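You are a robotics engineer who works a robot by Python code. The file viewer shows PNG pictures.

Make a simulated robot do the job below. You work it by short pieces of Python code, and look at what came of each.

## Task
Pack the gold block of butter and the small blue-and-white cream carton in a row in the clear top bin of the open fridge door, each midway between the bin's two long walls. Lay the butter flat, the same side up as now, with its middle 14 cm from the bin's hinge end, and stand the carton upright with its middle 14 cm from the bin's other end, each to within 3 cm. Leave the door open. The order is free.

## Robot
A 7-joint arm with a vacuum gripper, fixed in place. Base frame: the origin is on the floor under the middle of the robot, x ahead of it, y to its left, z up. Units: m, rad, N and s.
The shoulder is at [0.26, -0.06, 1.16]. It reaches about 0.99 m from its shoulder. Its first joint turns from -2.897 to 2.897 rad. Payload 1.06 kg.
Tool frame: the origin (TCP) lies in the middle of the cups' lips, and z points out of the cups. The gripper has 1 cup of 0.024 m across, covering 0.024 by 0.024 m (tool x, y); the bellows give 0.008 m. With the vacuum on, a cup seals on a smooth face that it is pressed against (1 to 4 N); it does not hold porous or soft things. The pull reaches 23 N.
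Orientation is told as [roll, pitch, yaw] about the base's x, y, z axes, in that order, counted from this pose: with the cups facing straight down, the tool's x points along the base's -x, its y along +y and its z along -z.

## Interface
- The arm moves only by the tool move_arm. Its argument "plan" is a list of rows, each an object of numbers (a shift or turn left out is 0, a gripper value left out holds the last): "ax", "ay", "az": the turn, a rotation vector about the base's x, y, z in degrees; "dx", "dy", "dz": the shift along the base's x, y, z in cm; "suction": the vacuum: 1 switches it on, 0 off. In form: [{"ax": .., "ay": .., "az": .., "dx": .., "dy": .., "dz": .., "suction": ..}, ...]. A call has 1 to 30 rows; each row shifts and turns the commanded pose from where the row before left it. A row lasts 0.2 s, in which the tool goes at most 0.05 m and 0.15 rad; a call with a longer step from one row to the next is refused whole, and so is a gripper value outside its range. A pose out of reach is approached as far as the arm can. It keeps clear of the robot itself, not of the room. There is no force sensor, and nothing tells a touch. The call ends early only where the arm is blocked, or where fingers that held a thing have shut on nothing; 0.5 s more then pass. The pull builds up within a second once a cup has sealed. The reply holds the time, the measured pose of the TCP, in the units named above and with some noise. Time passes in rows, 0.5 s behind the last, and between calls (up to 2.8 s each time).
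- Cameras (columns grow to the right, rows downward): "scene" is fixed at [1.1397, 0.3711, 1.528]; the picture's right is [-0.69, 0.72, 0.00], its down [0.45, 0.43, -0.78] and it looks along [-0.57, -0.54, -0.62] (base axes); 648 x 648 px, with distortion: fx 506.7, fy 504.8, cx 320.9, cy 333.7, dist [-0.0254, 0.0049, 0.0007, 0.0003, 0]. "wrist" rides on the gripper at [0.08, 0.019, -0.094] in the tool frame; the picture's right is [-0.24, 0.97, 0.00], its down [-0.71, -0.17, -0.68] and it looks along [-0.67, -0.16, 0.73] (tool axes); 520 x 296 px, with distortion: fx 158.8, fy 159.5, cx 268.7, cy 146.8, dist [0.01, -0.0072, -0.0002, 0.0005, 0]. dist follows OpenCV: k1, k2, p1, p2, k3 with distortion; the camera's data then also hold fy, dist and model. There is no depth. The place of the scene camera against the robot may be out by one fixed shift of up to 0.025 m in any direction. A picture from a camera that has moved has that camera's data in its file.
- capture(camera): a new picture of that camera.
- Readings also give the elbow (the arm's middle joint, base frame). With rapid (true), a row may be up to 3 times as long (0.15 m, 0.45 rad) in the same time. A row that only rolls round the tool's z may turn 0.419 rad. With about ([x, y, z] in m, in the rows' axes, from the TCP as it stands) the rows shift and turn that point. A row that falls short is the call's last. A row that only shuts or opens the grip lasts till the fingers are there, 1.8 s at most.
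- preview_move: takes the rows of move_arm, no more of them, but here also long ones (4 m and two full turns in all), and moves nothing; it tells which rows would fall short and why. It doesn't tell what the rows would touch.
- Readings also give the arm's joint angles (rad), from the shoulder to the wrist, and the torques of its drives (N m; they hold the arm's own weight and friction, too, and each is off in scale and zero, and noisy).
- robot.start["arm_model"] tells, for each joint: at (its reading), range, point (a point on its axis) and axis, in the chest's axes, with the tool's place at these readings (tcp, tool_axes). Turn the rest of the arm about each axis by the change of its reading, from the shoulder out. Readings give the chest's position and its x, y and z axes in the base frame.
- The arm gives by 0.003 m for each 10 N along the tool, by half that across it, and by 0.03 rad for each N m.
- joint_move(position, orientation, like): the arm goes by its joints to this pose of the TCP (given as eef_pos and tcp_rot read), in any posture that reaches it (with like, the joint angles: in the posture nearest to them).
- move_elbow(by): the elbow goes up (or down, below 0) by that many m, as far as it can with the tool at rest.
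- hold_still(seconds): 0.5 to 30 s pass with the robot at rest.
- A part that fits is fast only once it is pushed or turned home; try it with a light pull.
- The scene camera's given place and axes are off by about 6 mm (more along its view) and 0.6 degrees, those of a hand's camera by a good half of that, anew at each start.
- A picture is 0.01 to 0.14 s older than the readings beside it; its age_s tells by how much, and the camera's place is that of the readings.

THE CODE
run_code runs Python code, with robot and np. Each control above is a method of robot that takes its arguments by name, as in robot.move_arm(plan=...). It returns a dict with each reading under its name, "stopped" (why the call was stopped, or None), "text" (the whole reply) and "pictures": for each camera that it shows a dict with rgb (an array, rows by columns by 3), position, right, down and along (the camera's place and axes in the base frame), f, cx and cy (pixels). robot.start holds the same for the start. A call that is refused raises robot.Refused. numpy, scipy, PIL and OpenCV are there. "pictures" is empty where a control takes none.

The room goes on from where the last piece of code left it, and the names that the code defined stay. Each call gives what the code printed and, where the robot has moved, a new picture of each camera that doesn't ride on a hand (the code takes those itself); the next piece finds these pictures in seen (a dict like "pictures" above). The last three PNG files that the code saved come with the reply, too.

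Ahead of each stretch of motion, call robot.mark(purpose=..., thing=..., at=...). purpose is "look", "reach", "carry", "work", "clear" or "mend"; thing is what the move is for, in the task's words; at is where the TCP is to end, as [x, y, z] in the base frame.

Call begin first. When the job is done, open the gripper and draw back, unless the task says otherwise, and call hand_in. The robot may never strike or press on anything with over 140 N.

Request:
begin()

```text
The code runs in /workdir/runs/start0.
t: 0.0
eef_pos: [0.4302, 0.2011, 1.1988]
tcp_rot: [-0.001, -0.001, -0.001]
joint angles: [-0.967, -0.14, 0.225, 2.316, 0.038, 0.962, 1.169]
joint torques: [0.72, -7.01, -0.06, -7.91, -0.67, -0.09, 0.0]
elbow: [0.2395, -0.0693, 1.5753]
chest position: [0.2612, -0.0012, 1.1588]
chest axes: [[1.0, -0.0002, -0.0008], [0.0002, 1.0, 0.0], [0.0008, 0.0, 1.0]]
at 0 s; pictures: scene
```

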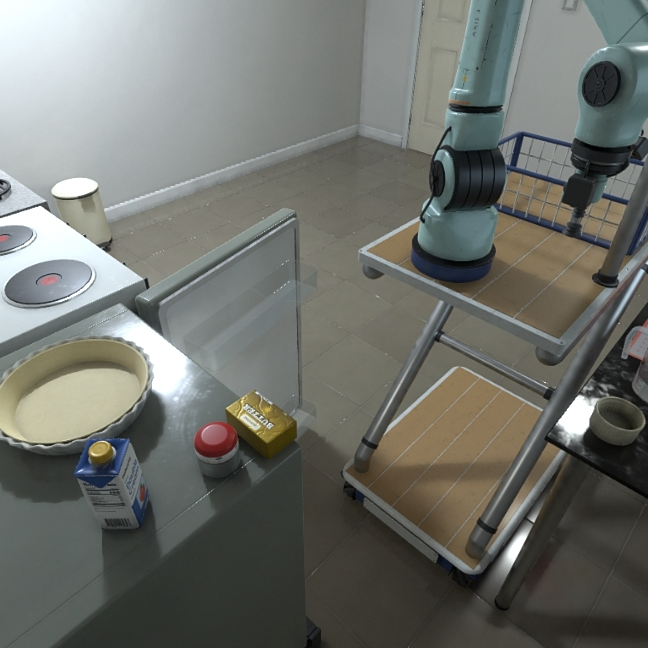

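```python
from PIL import Image
import cv2
print(robot.start.keys())
for k,v in robot.start.items():
    if k!='pictures': print(k,v)
for k,p in robot.start['pictures'].items():
    print(k,{a:b for a,b in p.items() if a!='rgb'})
s=robot.capture(camera='scene')['pictures']['scene']
r=robot.capture(camera='wrist'); w=r['pictures']['wrist']
print({a:b for a,b in w.items() if a!='rgb'})
Image.fromarray(w['rgb']).resize((1560,888),Image.LANCZOS).save('w0.png')
Image.fromarray(s['rgb']).crop((110,180,360,480)).resize((1250,1500),Image.LANCZOS).save('s0.png')
Image.fromarray(s['rgb']).crop((50,370,320,550)).resize((1620,1080),Image.LANCZOS).save('s1.png')
```

```text
dict_keys(['stopped', 'text', 't', 'eef_pos', 'tcp_rot', 'joint angles', 'joint torques', 'elbow', 'chest position', 'chest axes', 'pictures', 'arm_model'])
stopped None
text t: 0.0
eef_pos: [0.4302, 0.2011, 1.1988]
tcp_rot: [-0.001, -0.001, -0.001]
joint angles: [-0.967, -0.14, 0.225, 2.316, 0.038, 0.962, 1.169]
joint torques: [0.72, -7.01, -0.06, -7.91, -0.67, -0.09, 0.0]
elbow: [0.2395, -0.0693, 1.5753]
chest position: [0.2612, -0.0012, 1.1588]
chest axes: [[1.0, -0.0002, -0.0008], [0.0002, 1.0, 0.0], [0.0008, 0.0, 1.0]]
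t 0.0
eef_pos [0.4302, 0.2011, 1.1988]
tcp_rot [-0.001, -0.001, -0.001]
joint angles [-0.967, -0.14, 0.225, 2.316, 0.038, 0.962, 1.169]
joint torques [0.72, -7.01, -0.06, -7.91, -0.67, -0.09, 0.0]
elbow [0.2395, -0.0693, 1.5753]
chest position [0.2612, -0.0012, 1.1588]
chest axes [[1.0, -0.0002, -0.0008], [0.0002, 1.0, 0.0], [0.0008, 0.0, 1.0]]
arm_model {'at': [-0.96621, -0.13998, 0.22602, 2.31605, 0.03805, 0.9622, 1.1685], 'range': [[-2.86234, 2.86234], [-1.46608, 2.05949], [-2.56563, 2.56563], [0.03491, 2.56563], [-2.86234, 2.86234], [-2.00713, 2.00713], [-3.00197, 3.00197]], 'point': [[-0.0008, -0.06, -0.1495], [-0.0009, -0.06, 0.0005], [-0.0108, -0.0743, 0.1233], [-0.0196, -0.0711, 0.4153], [0.0256, 0.0389, 0.3806], [0.1685, 0.2004, 0.2382], [0.1685, 0.2004, 0.1682]], 'axis': [[0.0008, 0.0, -1.0], [-0.8227, 0.5684, -0.0006], [-0.08, -0.1148, 0.9902], [-0.9279, 0.3714, -0.032], [0.3219, 0.7549, -0.5714], [-0.9201, 0.3918, -0.0007], [0.0008, 0.0, -1.0]], 'slides': [False, False, False, False, False, False, False], 'tcp': [0.1686, 0.2004, 0.0402], 'tool_axes': [[-1.0, 0.0002, -0.0008], [0.0002, 1.0, 0.0], [0.0008, 0.0, -1.0]]}
scene {'position': array([1.1397, 0.3711, 1.528 ]), 'right': array([-0.6888,  0.7249,  0.    ]), 'down': array([ 0.4512,  0.4288, -0.7827]), 'along': array([-0.5674, -0.5391, -0.6225]), 'f': 506.7, 'cx': 320.9, 'cy': 333.7, 'fy': 504.8, 'dist': array([-0.0254,  0.0049,  0.0007,  0.0003,  0.    ]), 'model': 'radial', 'age_s': 0.044}
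wrist {'position': array([0.3503, 0.2183, 1.2925]), 'right': array([2.363e-01, 9.716e-01, 8.000e-04]), 'down': array([ 0.7082, -0.1728,  0.6846]), 'along': array([ 0.6652, -0.1611, -0.729 ]), 'f': 158.8, 'cx': 268.7, 'cy': 146.8, 'fy': 159.5, 'dist': array([ 0.01  , -0.0072, -0.0002,  0.0005,  0.    ]), 'model': 'radial', 'age_s': 0.045}
{'position': array([0.3503, 0.2183, 1.2925]), 'right': array([2.363e-01, 9.716e-01, 8.000e-04]), 'down': array([ 0.7082, -0.1728,  0.6846]), 'along': array([ 0.6652, -0.1611, -0.729 ]), 'f': 158.8, 'cx': 268.7, 'cy': 146.8, 'fy': 159.5, 'dist': array([ 0.01  , -0.0072, -0.0002,  0.0005,  0.    ]), 'model': 'radial', 'age_s': 0.045}
at 0 s; pictures: w0.png, s0.png, s1.png
```

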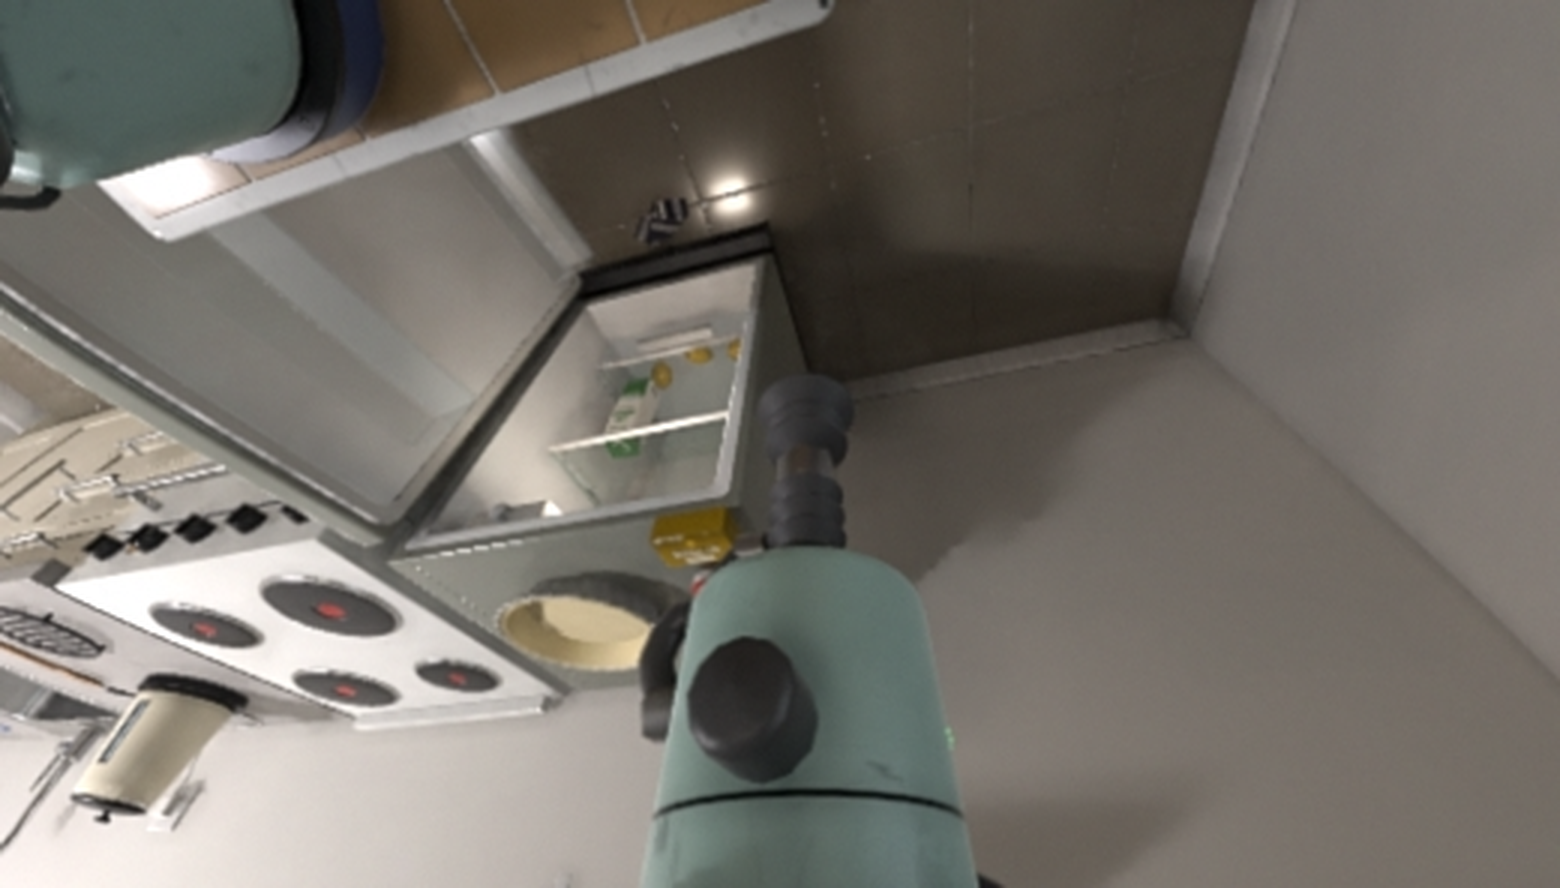

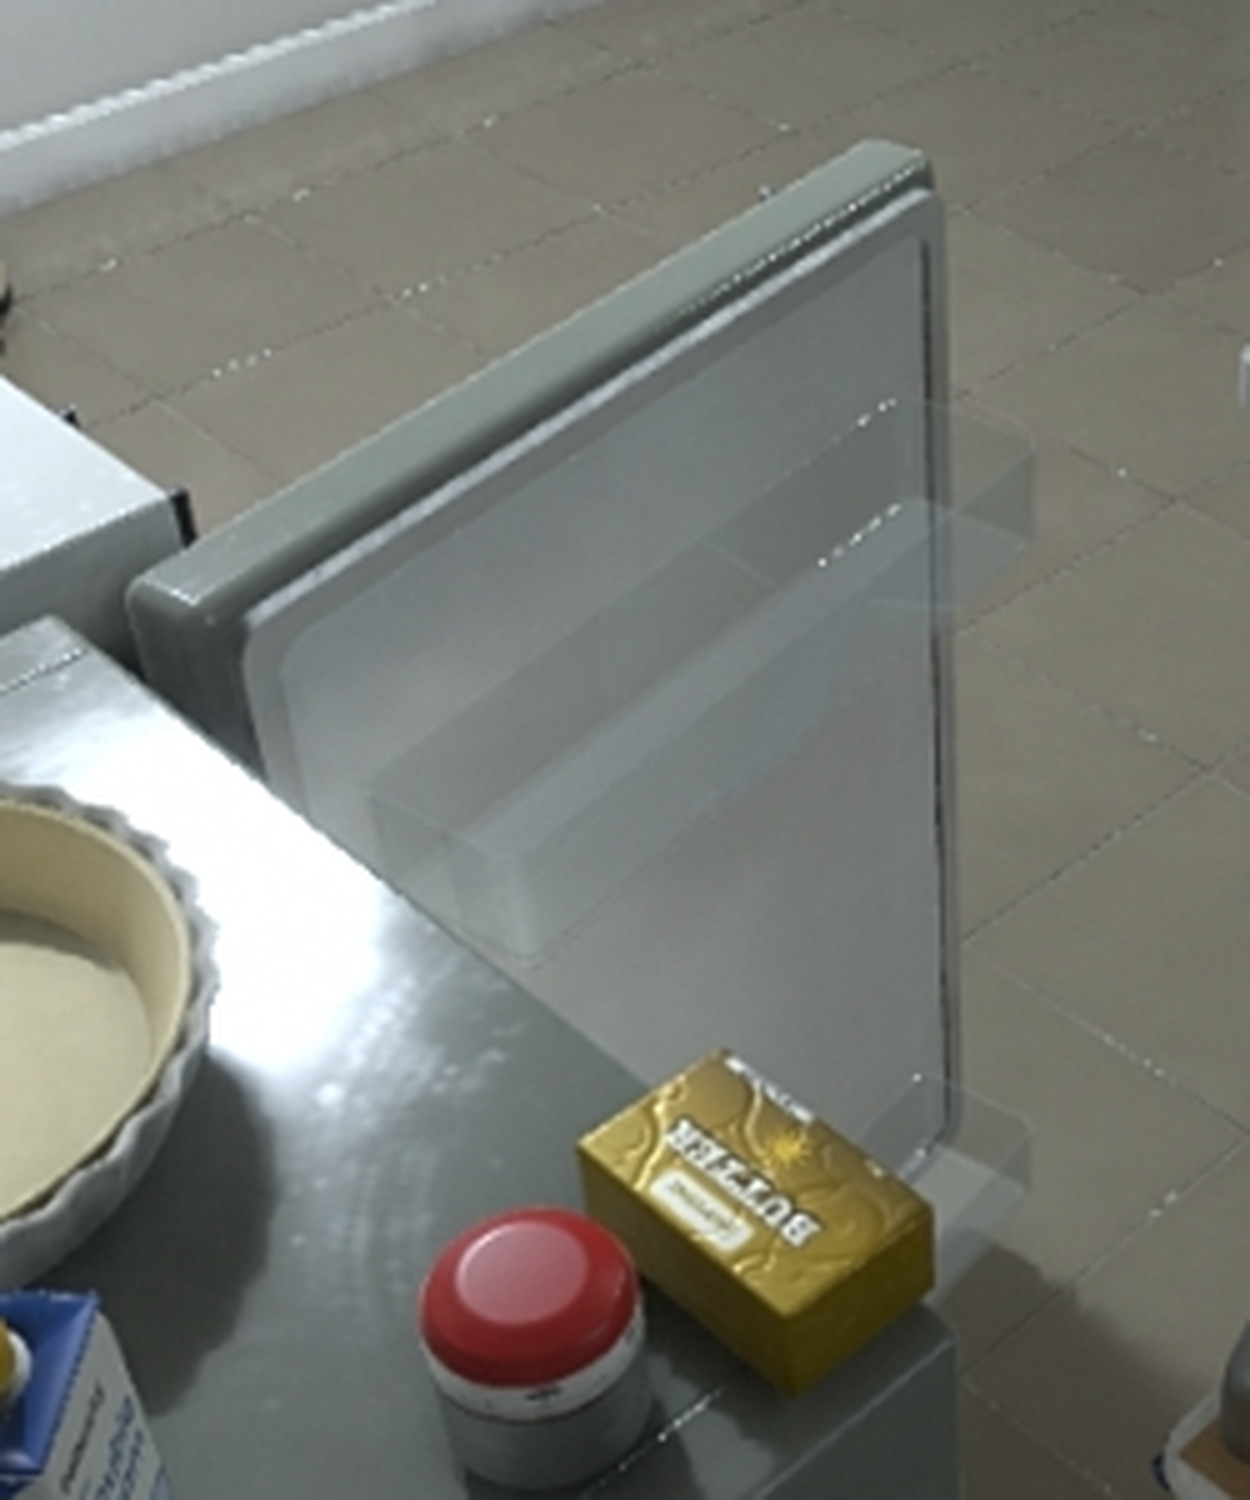

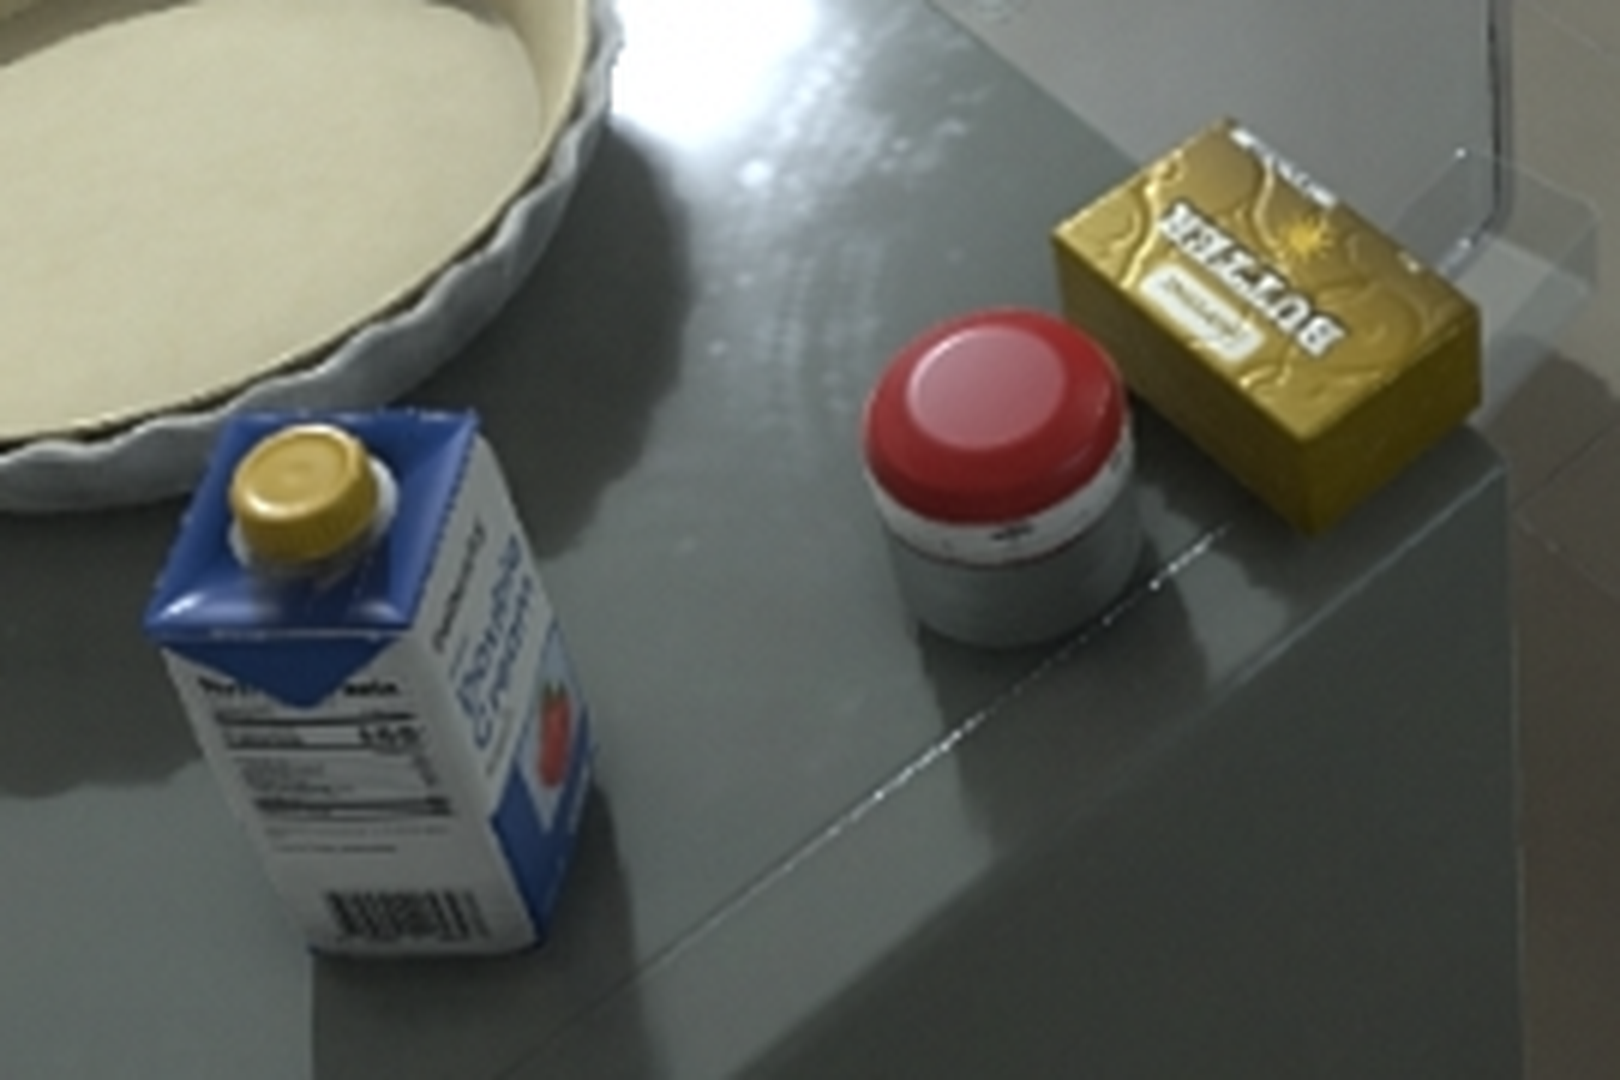

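```python
from scipy.spatial.transform import Rotation as Rot
from scipy.optimize import least_squares
def avg(cam,n=12):
    ps=[robot.capture(camera=cam)['pictures'][cam] for _ in range(n)]
    p=dict(ps[-1]); p['rgb']=np.mean([q['rgb'].astype(float) for q in ps],0)
    for k in ['position','right','down','along']: p[k]=np.mean([q[k] for q in ps],0)
    return p
def KD(p): return np.array([[p['f'],0,p['cx']],[0,p['fy'],p['cy']],[0,0,1.]]),np.array(p['dist'],float)
def RM(p): return np.array([p['right'],p['down'],p['along']])
def ray(p,uv):
    K,D=KD(p); x=cv2.undistortPoints(np.array([[uv]],float),K,D)[0,0]
    d=RM(p).T@np.array([x[0],x[1],1]); return np.array(p['position']),d/np.linalg.norm(d)
def onz(p,uv,z):
    o,d=ray(p,uv); return o+d*(z-o[2])/d[2]
def proj(p,X):
    K,D=KD(p); X=np.atleast_2d(X); c=(X-p['position'])@RM(p).T
    return cv2.projectPoints(c.reshape(-1,1,3),np.zeros(3),np.zeros(3),K,D)[0][:,0]
def tri(obs):
    A=np.zeros((3,3));b=np.zeros(3)
    for p,uv in obs:
        o,d=ray(p,uv); M=np.eye(3)-np.outer(d,d); A+=M;b+=M@o
    X=np.linalg.solve(A,b)
    return X,[np.round(proj(p,X)[0]-uv,1) for p,uv in obs]
def crop(p,box,sc,name,lo=None,hi=None,segs=[],pts=[],grid=10,gam=1):
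    x0,y0,x1,y1=box
    im=p['rgb'][y0:y1,x0:x1].astype(np.float32)
    if lo is not None: im=(im-lo)/(hi-lo)*255
    im=255*(np.clip(im,0,255)/255)**gam
    im=np.clip(cv2.resize(im,None,fx=sc,fy=sc,interpolation=cv2.INTER_CUBIC),0,255).astype(np.uint8).copy()
    T=lambda u:(int(round((u[0]-x0+.5)*sc-.5)),int(round((u[1]-y0+.5)*sc-.5)))
    if grid:
        for x in range(-(-x0//grid)*grid,x1,grid):
            X=T((x,0))[0]; cv2.line(im,(X,0),(X,8),(255,255,0),1); cv2.putText(im,str(x),(X-12,20),0,.4,(255,255,0),1)
            for y in range(-(-y0//grid)*grid,y1,grid): cv2.circle(im,T((x,y)),1,(255,255,0),-1)
        for y in range(-(-y0//grid)*grid,y1,grid):
            Y=T((0,y))[1]; cv2.putText(im,str(y),(0,Y+4),0,.4,(255,255,0),1)
    for a,b in segs:
        P=proj(p,np.linspace(a,b,12))
        for i in range(11): cv2.line(im,T(P[i]),T(P[i+1]),(255,0,0),1,cv2.LINE_AA)
    for a in pts: cv2.drawMarker(im,T(proj(p,a)[0]),(0,255,0),0,12,1)
    Image.fromarray(im).save(name)
S0=avg('scene',16); W0=avg('wrist',16)
print(robot.capture(camera='scene')['t'])
crop(S0,(160,235,330,385),9,'a.png',70,170)
crop(W0,(0,30,270,215),6,'b.png',40,190)
crop(S0,(520,120,648,320),6,'c.png',pts=[np.array(robot.start['eef_pos'])])
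```

```text
Traceback (most recent call last):
  File "code2", line 44, in <module>
    print(robot.capture(camera='scene')['t'])
          ~~~~~~~~~~~~~~~~~~~~~~~~~~~~~^^^^^
KeyError: 't'
at 0 s; pictures: none, as the robot has not moved
```

```python
crop(S0,(160,235,330,385),9,'a.png',70,170)
crop(W0,(0,30,270,215),6,'b.png',40,190)
crop(S0,(520,120,648,320),6,'c.png',pts=[np.array(robot.start['eef_pos'])])
```

```text
at 0 s; pictures: a.png, b.png, c.png
```

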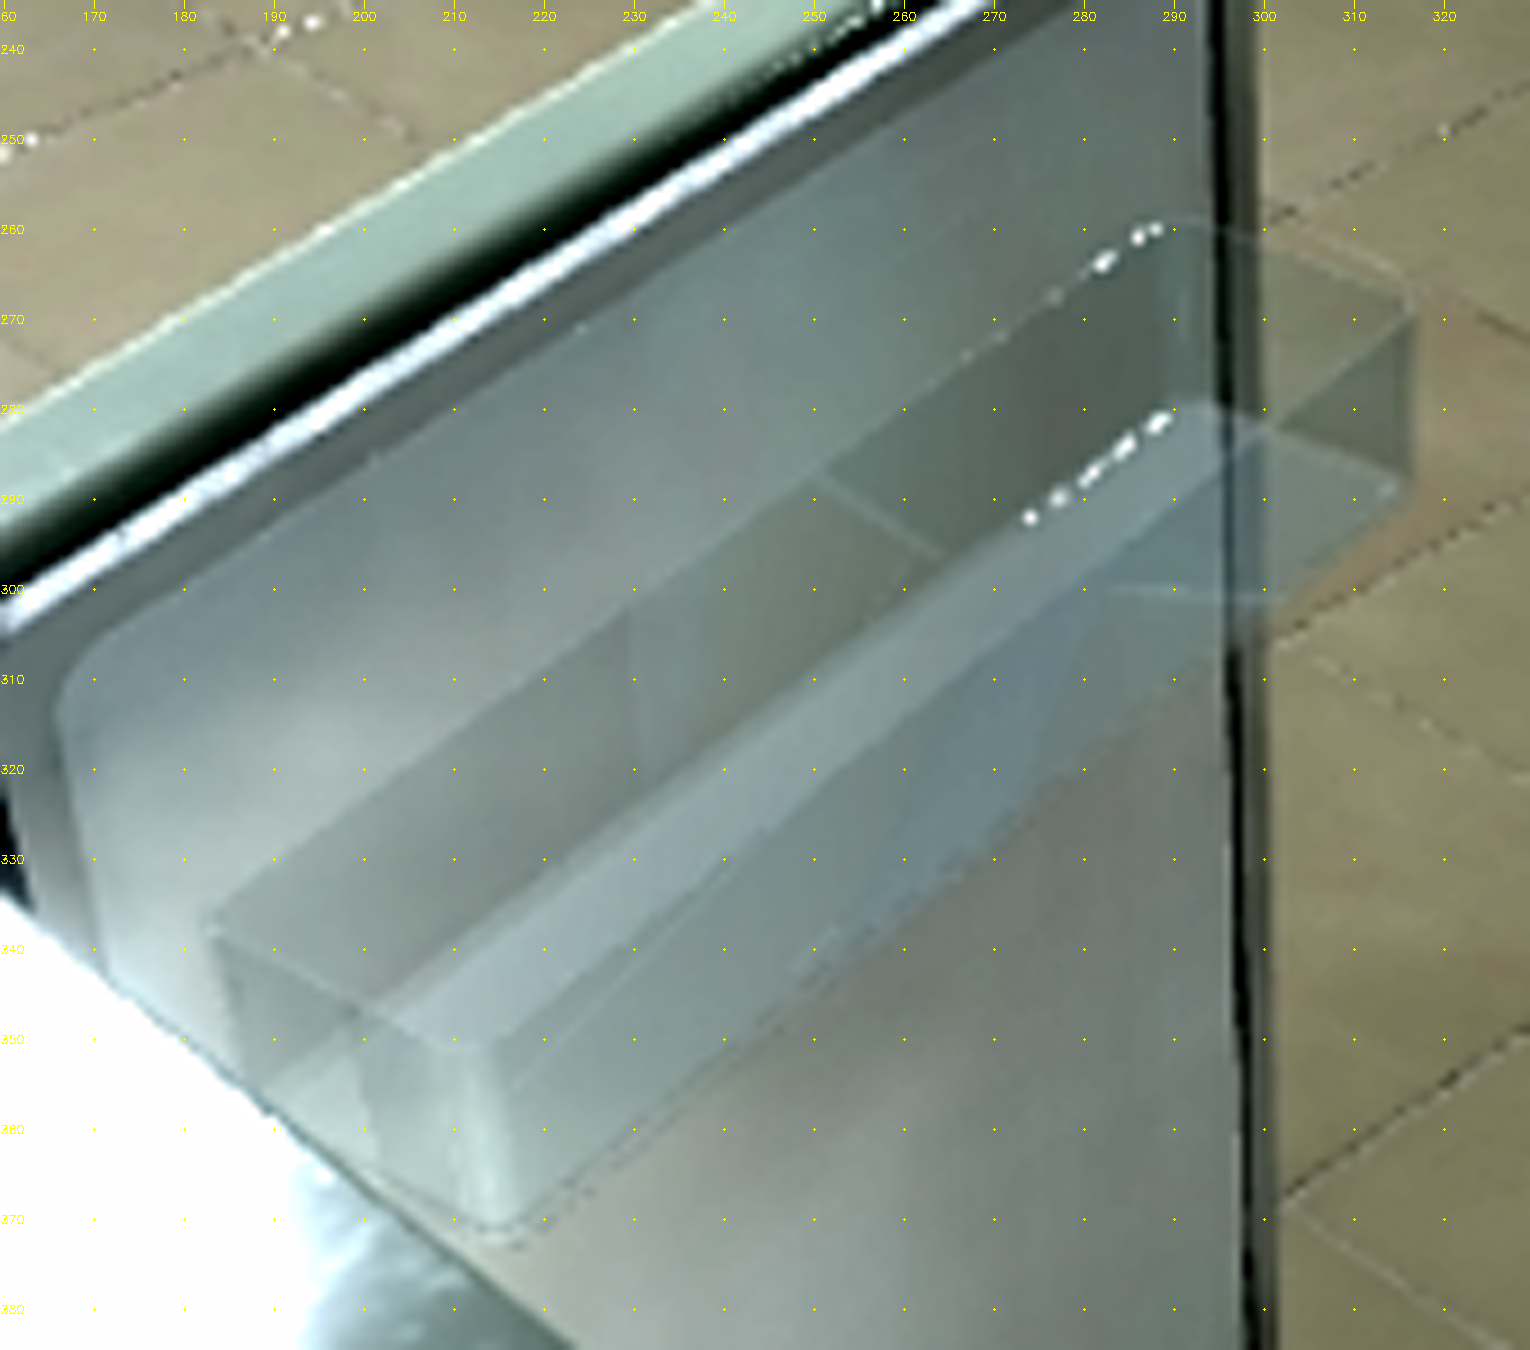

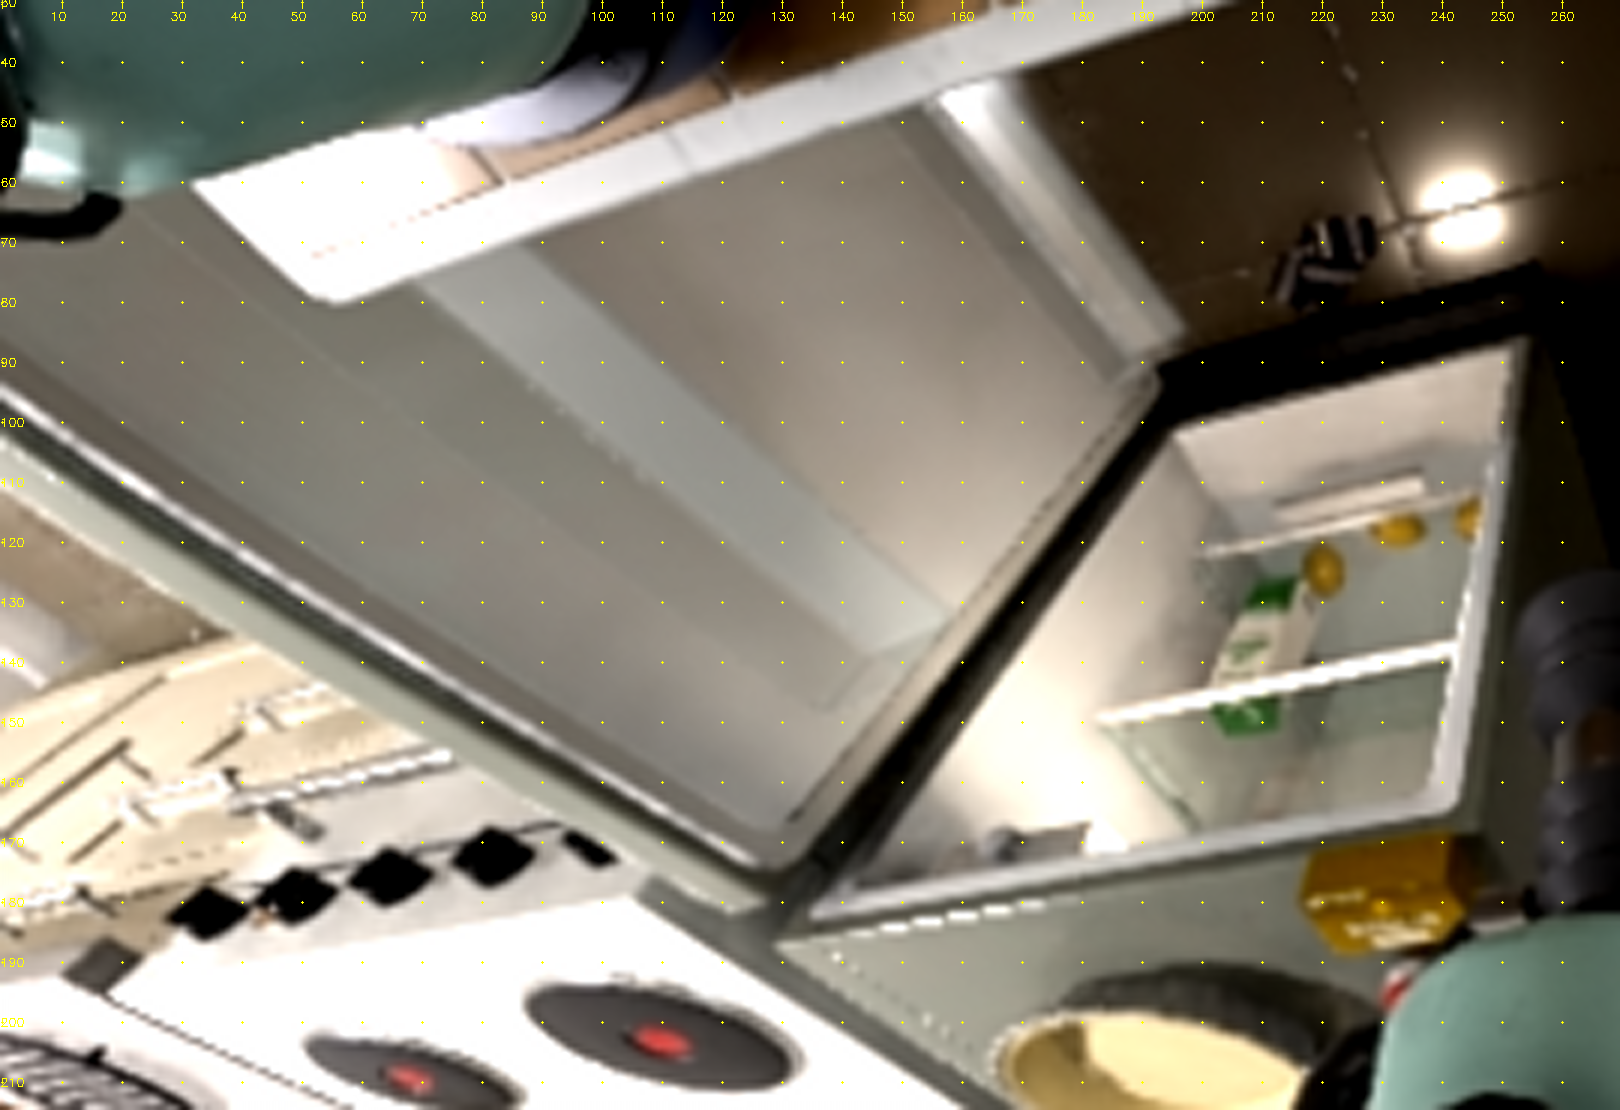

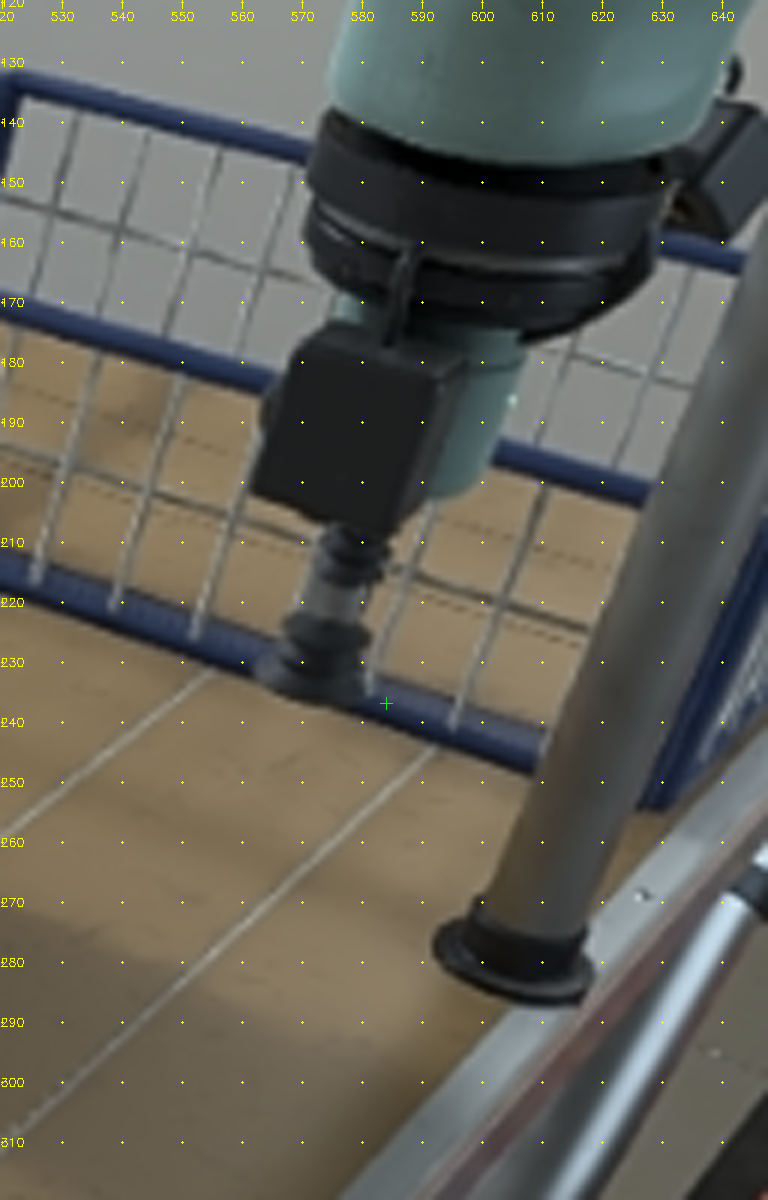

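```python
crop(S0,(185,380,315,485),12,'a.png',gam=.8)
crop(W0,(200,150,270,205),20,'b.png',0,160,gam=.8,grid=5)
crop(S0,(60,420,170,540),12,'c.png',gam=.8)
def red(p,uv,r=8):
    x,y=map(int,uv); x0=max(x-r,0); a=p['rgb'][y-r:y+r+1,x0:x+r+1]; m=np.clip(a[...,0]-(a[...,1]+a[...,2])/2-25,0,None)
    yy,xx=np.mgrid[y-r:y+r+1,x0:x+r+1]; return np.array([(xx*m).sum(),(yy*m).sum()])/m.sum()
print(red(S0,(48,281),14),red(W0,(110,203)))
print(tri([(S0,red(S0,(48,281),14)),(W0,red(W0,(110,203)))]))
print(tri([(S0,(120,303.5)),(W0,(129,187))]))
print('bin top back hinge',tri([(S0,(182,337)),(W0,(137.5,148.5))]))
print('bin bot front hinge',tri([(S0,(215,373)),(W0,(159,132))]))
```

```text
[ 48.34311083 280.01372796] [109.94805931 203.14368745]
(array([ 0.87303946, -0.70667436,  0.92412675]), [array([1.5, 4.2]), array([-2.2,  1.6])])
(array([ 0.79909265, -0.53507141,  0.90595855]), [array([1.6, 4.2]), array([-2.3,  1.6])])
bin top back hinge (array([ 0.69710046, -0.49064084,  0.77655888]), [array([2.3, 4.8]), array([-2.8,  1.6])])
bin bot front hinge (array([ 0.67808841, -0.40291943,  0.70537207]), [array([2.6, 4.6]), array([-2.6,  1.4])])
at 0 s; pictures: a.png, b.png, c.png
```

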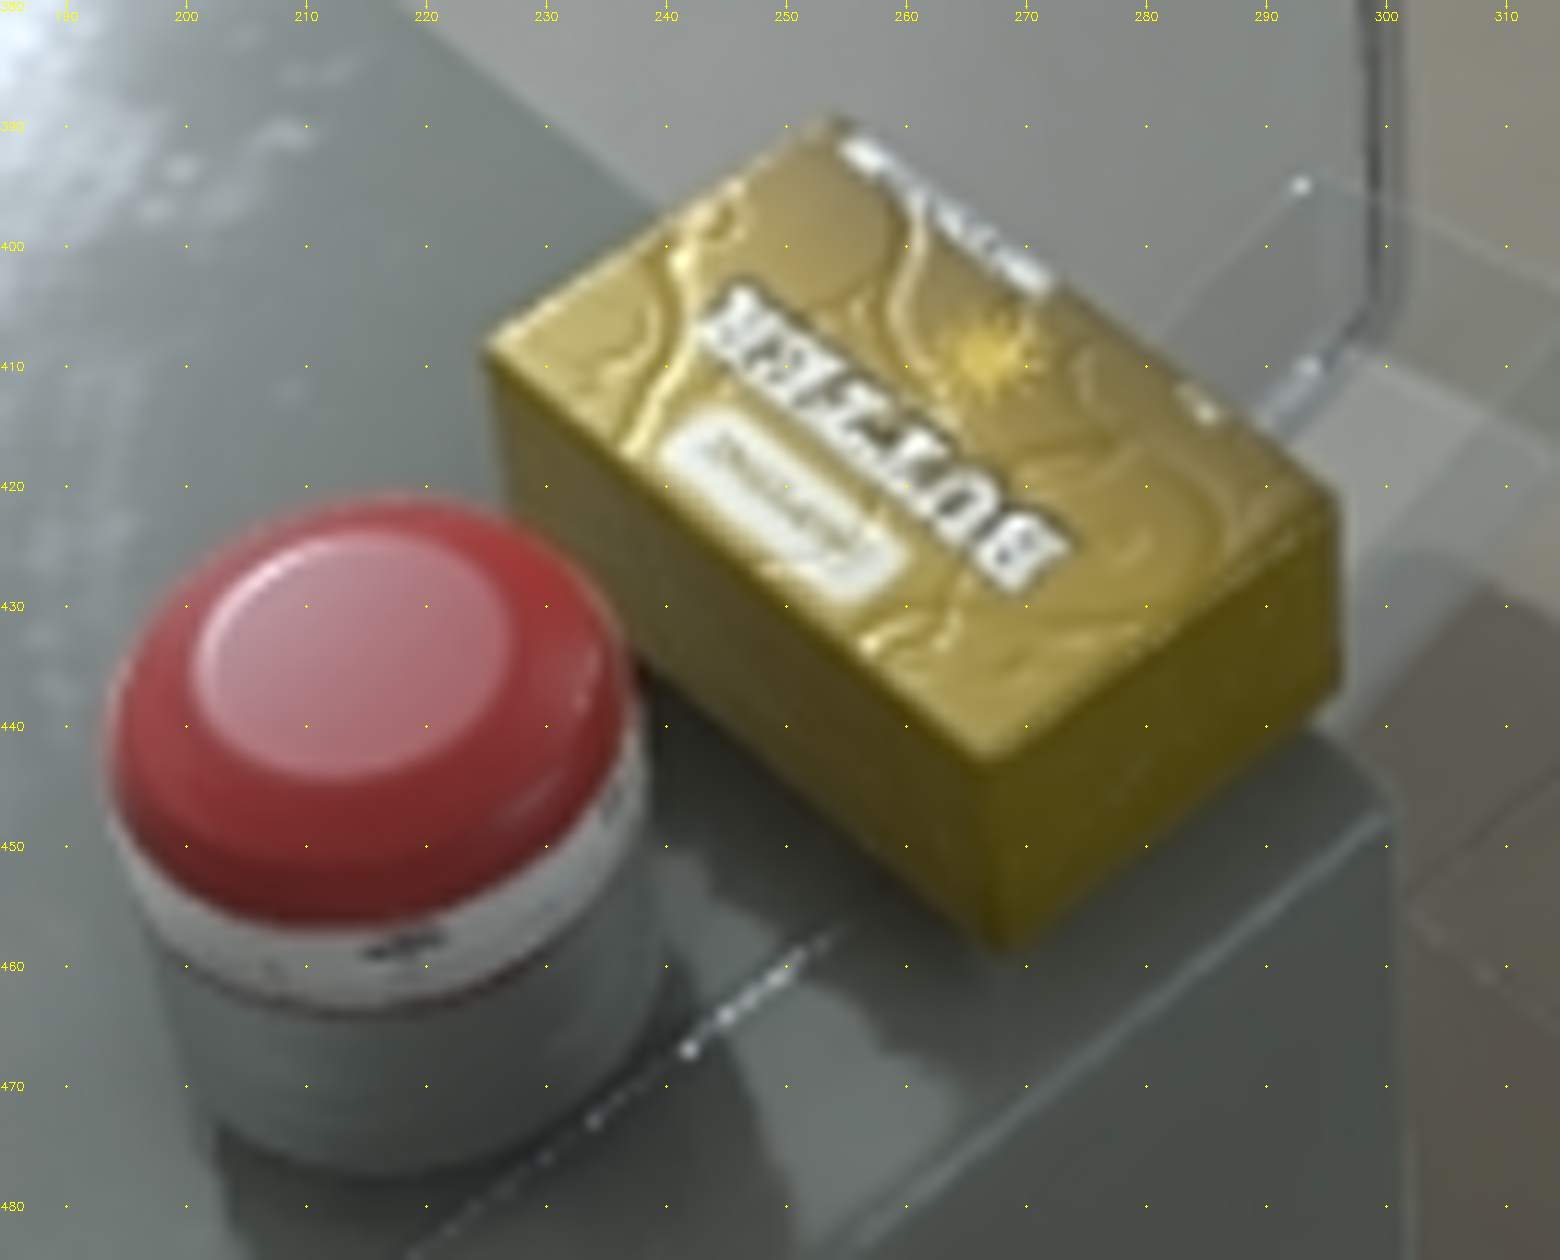

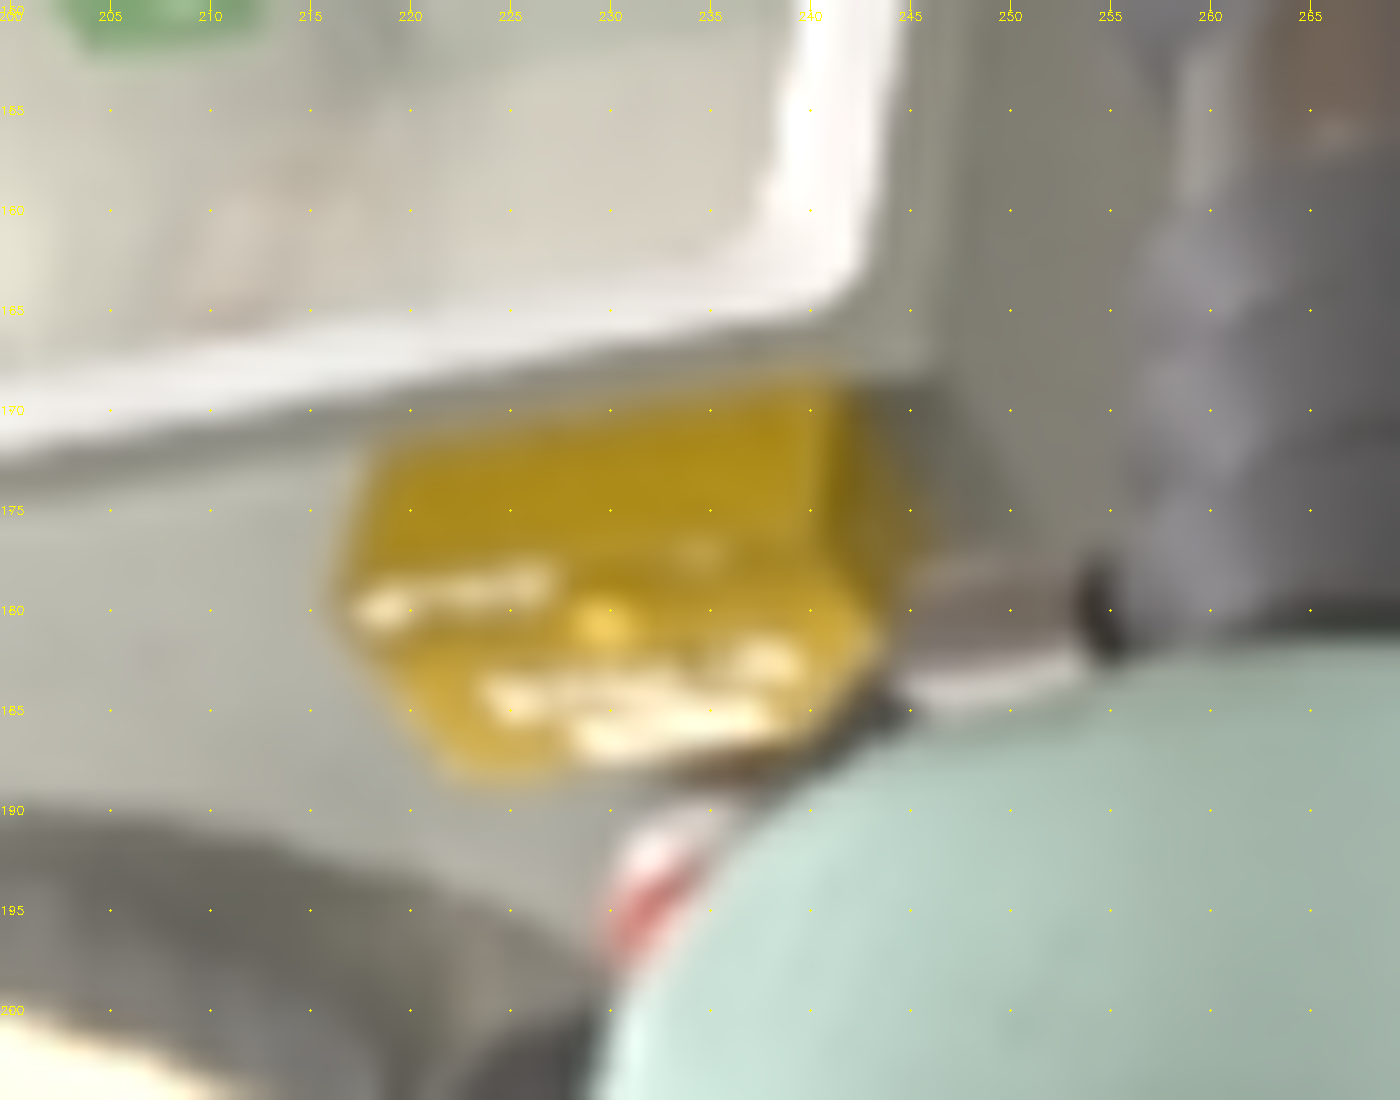

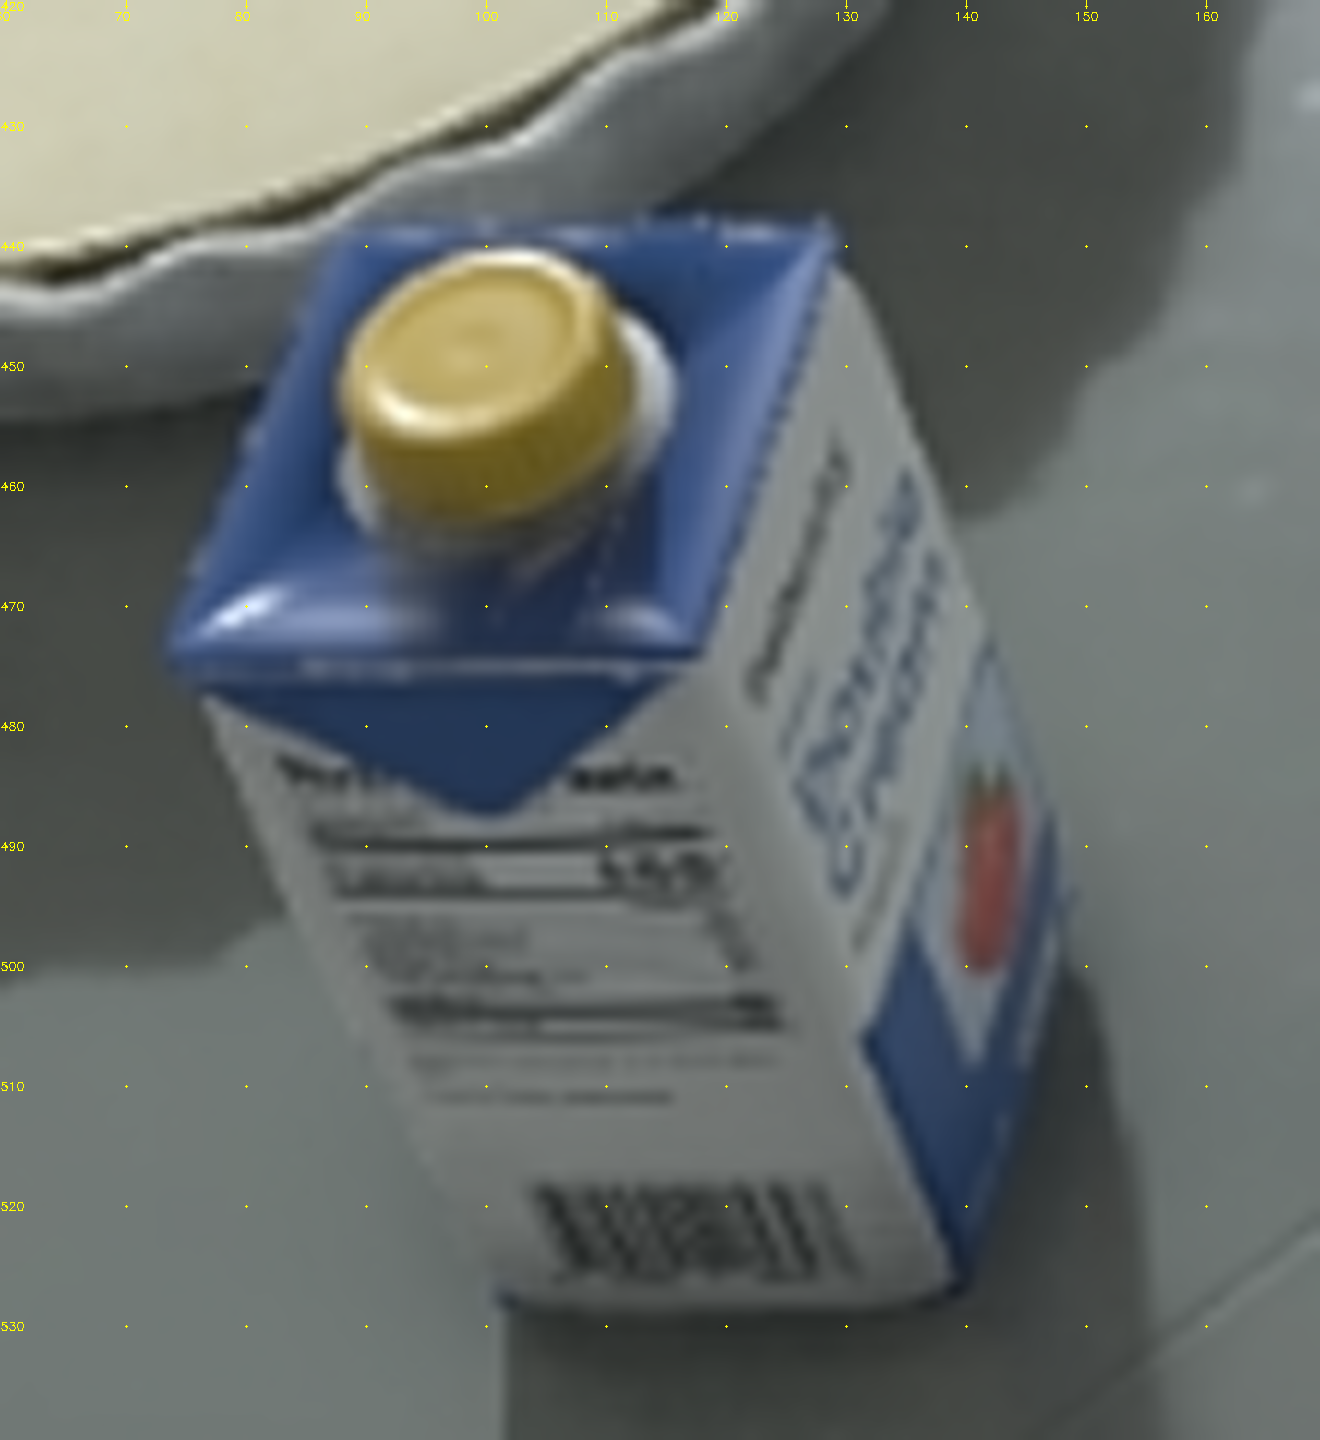

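```python
ch=np.array(robot.start['chest position']); am=robot.start['arm_model']
JP=np.array(am['point'])+ch; JA=np.array(am['axis'])
print(JP)
tcp0=np.array(robot.start['eef_pos'])
crop(S0,(350,0,648,380),4,'a.png',gam=.8,grid=20,segs=[(JP[0]-[0,0,.05],JP[1]),(JP[1],JP[3]),(JP[5],tcp0),(JP[1]-.08*JA[1],JP[1]+.08*JA[1]),(JP[5]-.06*JA[5],JP[5]+.06*JA[5])],pts=list(JP))
circ=lambda c,r,n=24:[(c+r*np.array([np.cos(a),np.sin(a),0]),c+r*np.array([np.cos(a+2*np.pi/n),np.sin(a+2*np.pi/n),0])) for a in np.arange(n)*2*np.pi/n]
crop(W0,(235,110,305,200),14,'b.png',0,160,gam=.8,grid=5,segs=circ(tcp0,.012)+[(tcp0,tcp0+[0,0,.08])])
```

```text
[[ 0.2604 -0.0612  1.0093]
 [ 0.2603 -0.0612  1.1593]
 [ 0.2504 -0.0755  1.2821]
 [ 0.2416 -0.0723  1.5741]
 [ 0.2868  0.0377  1.5394]
 [ 0.4297  0.1992  1.397 ]
 [ 0.4297  0.1992  1.327 ]]
at 0 s; pictures: a.png, b.png
```

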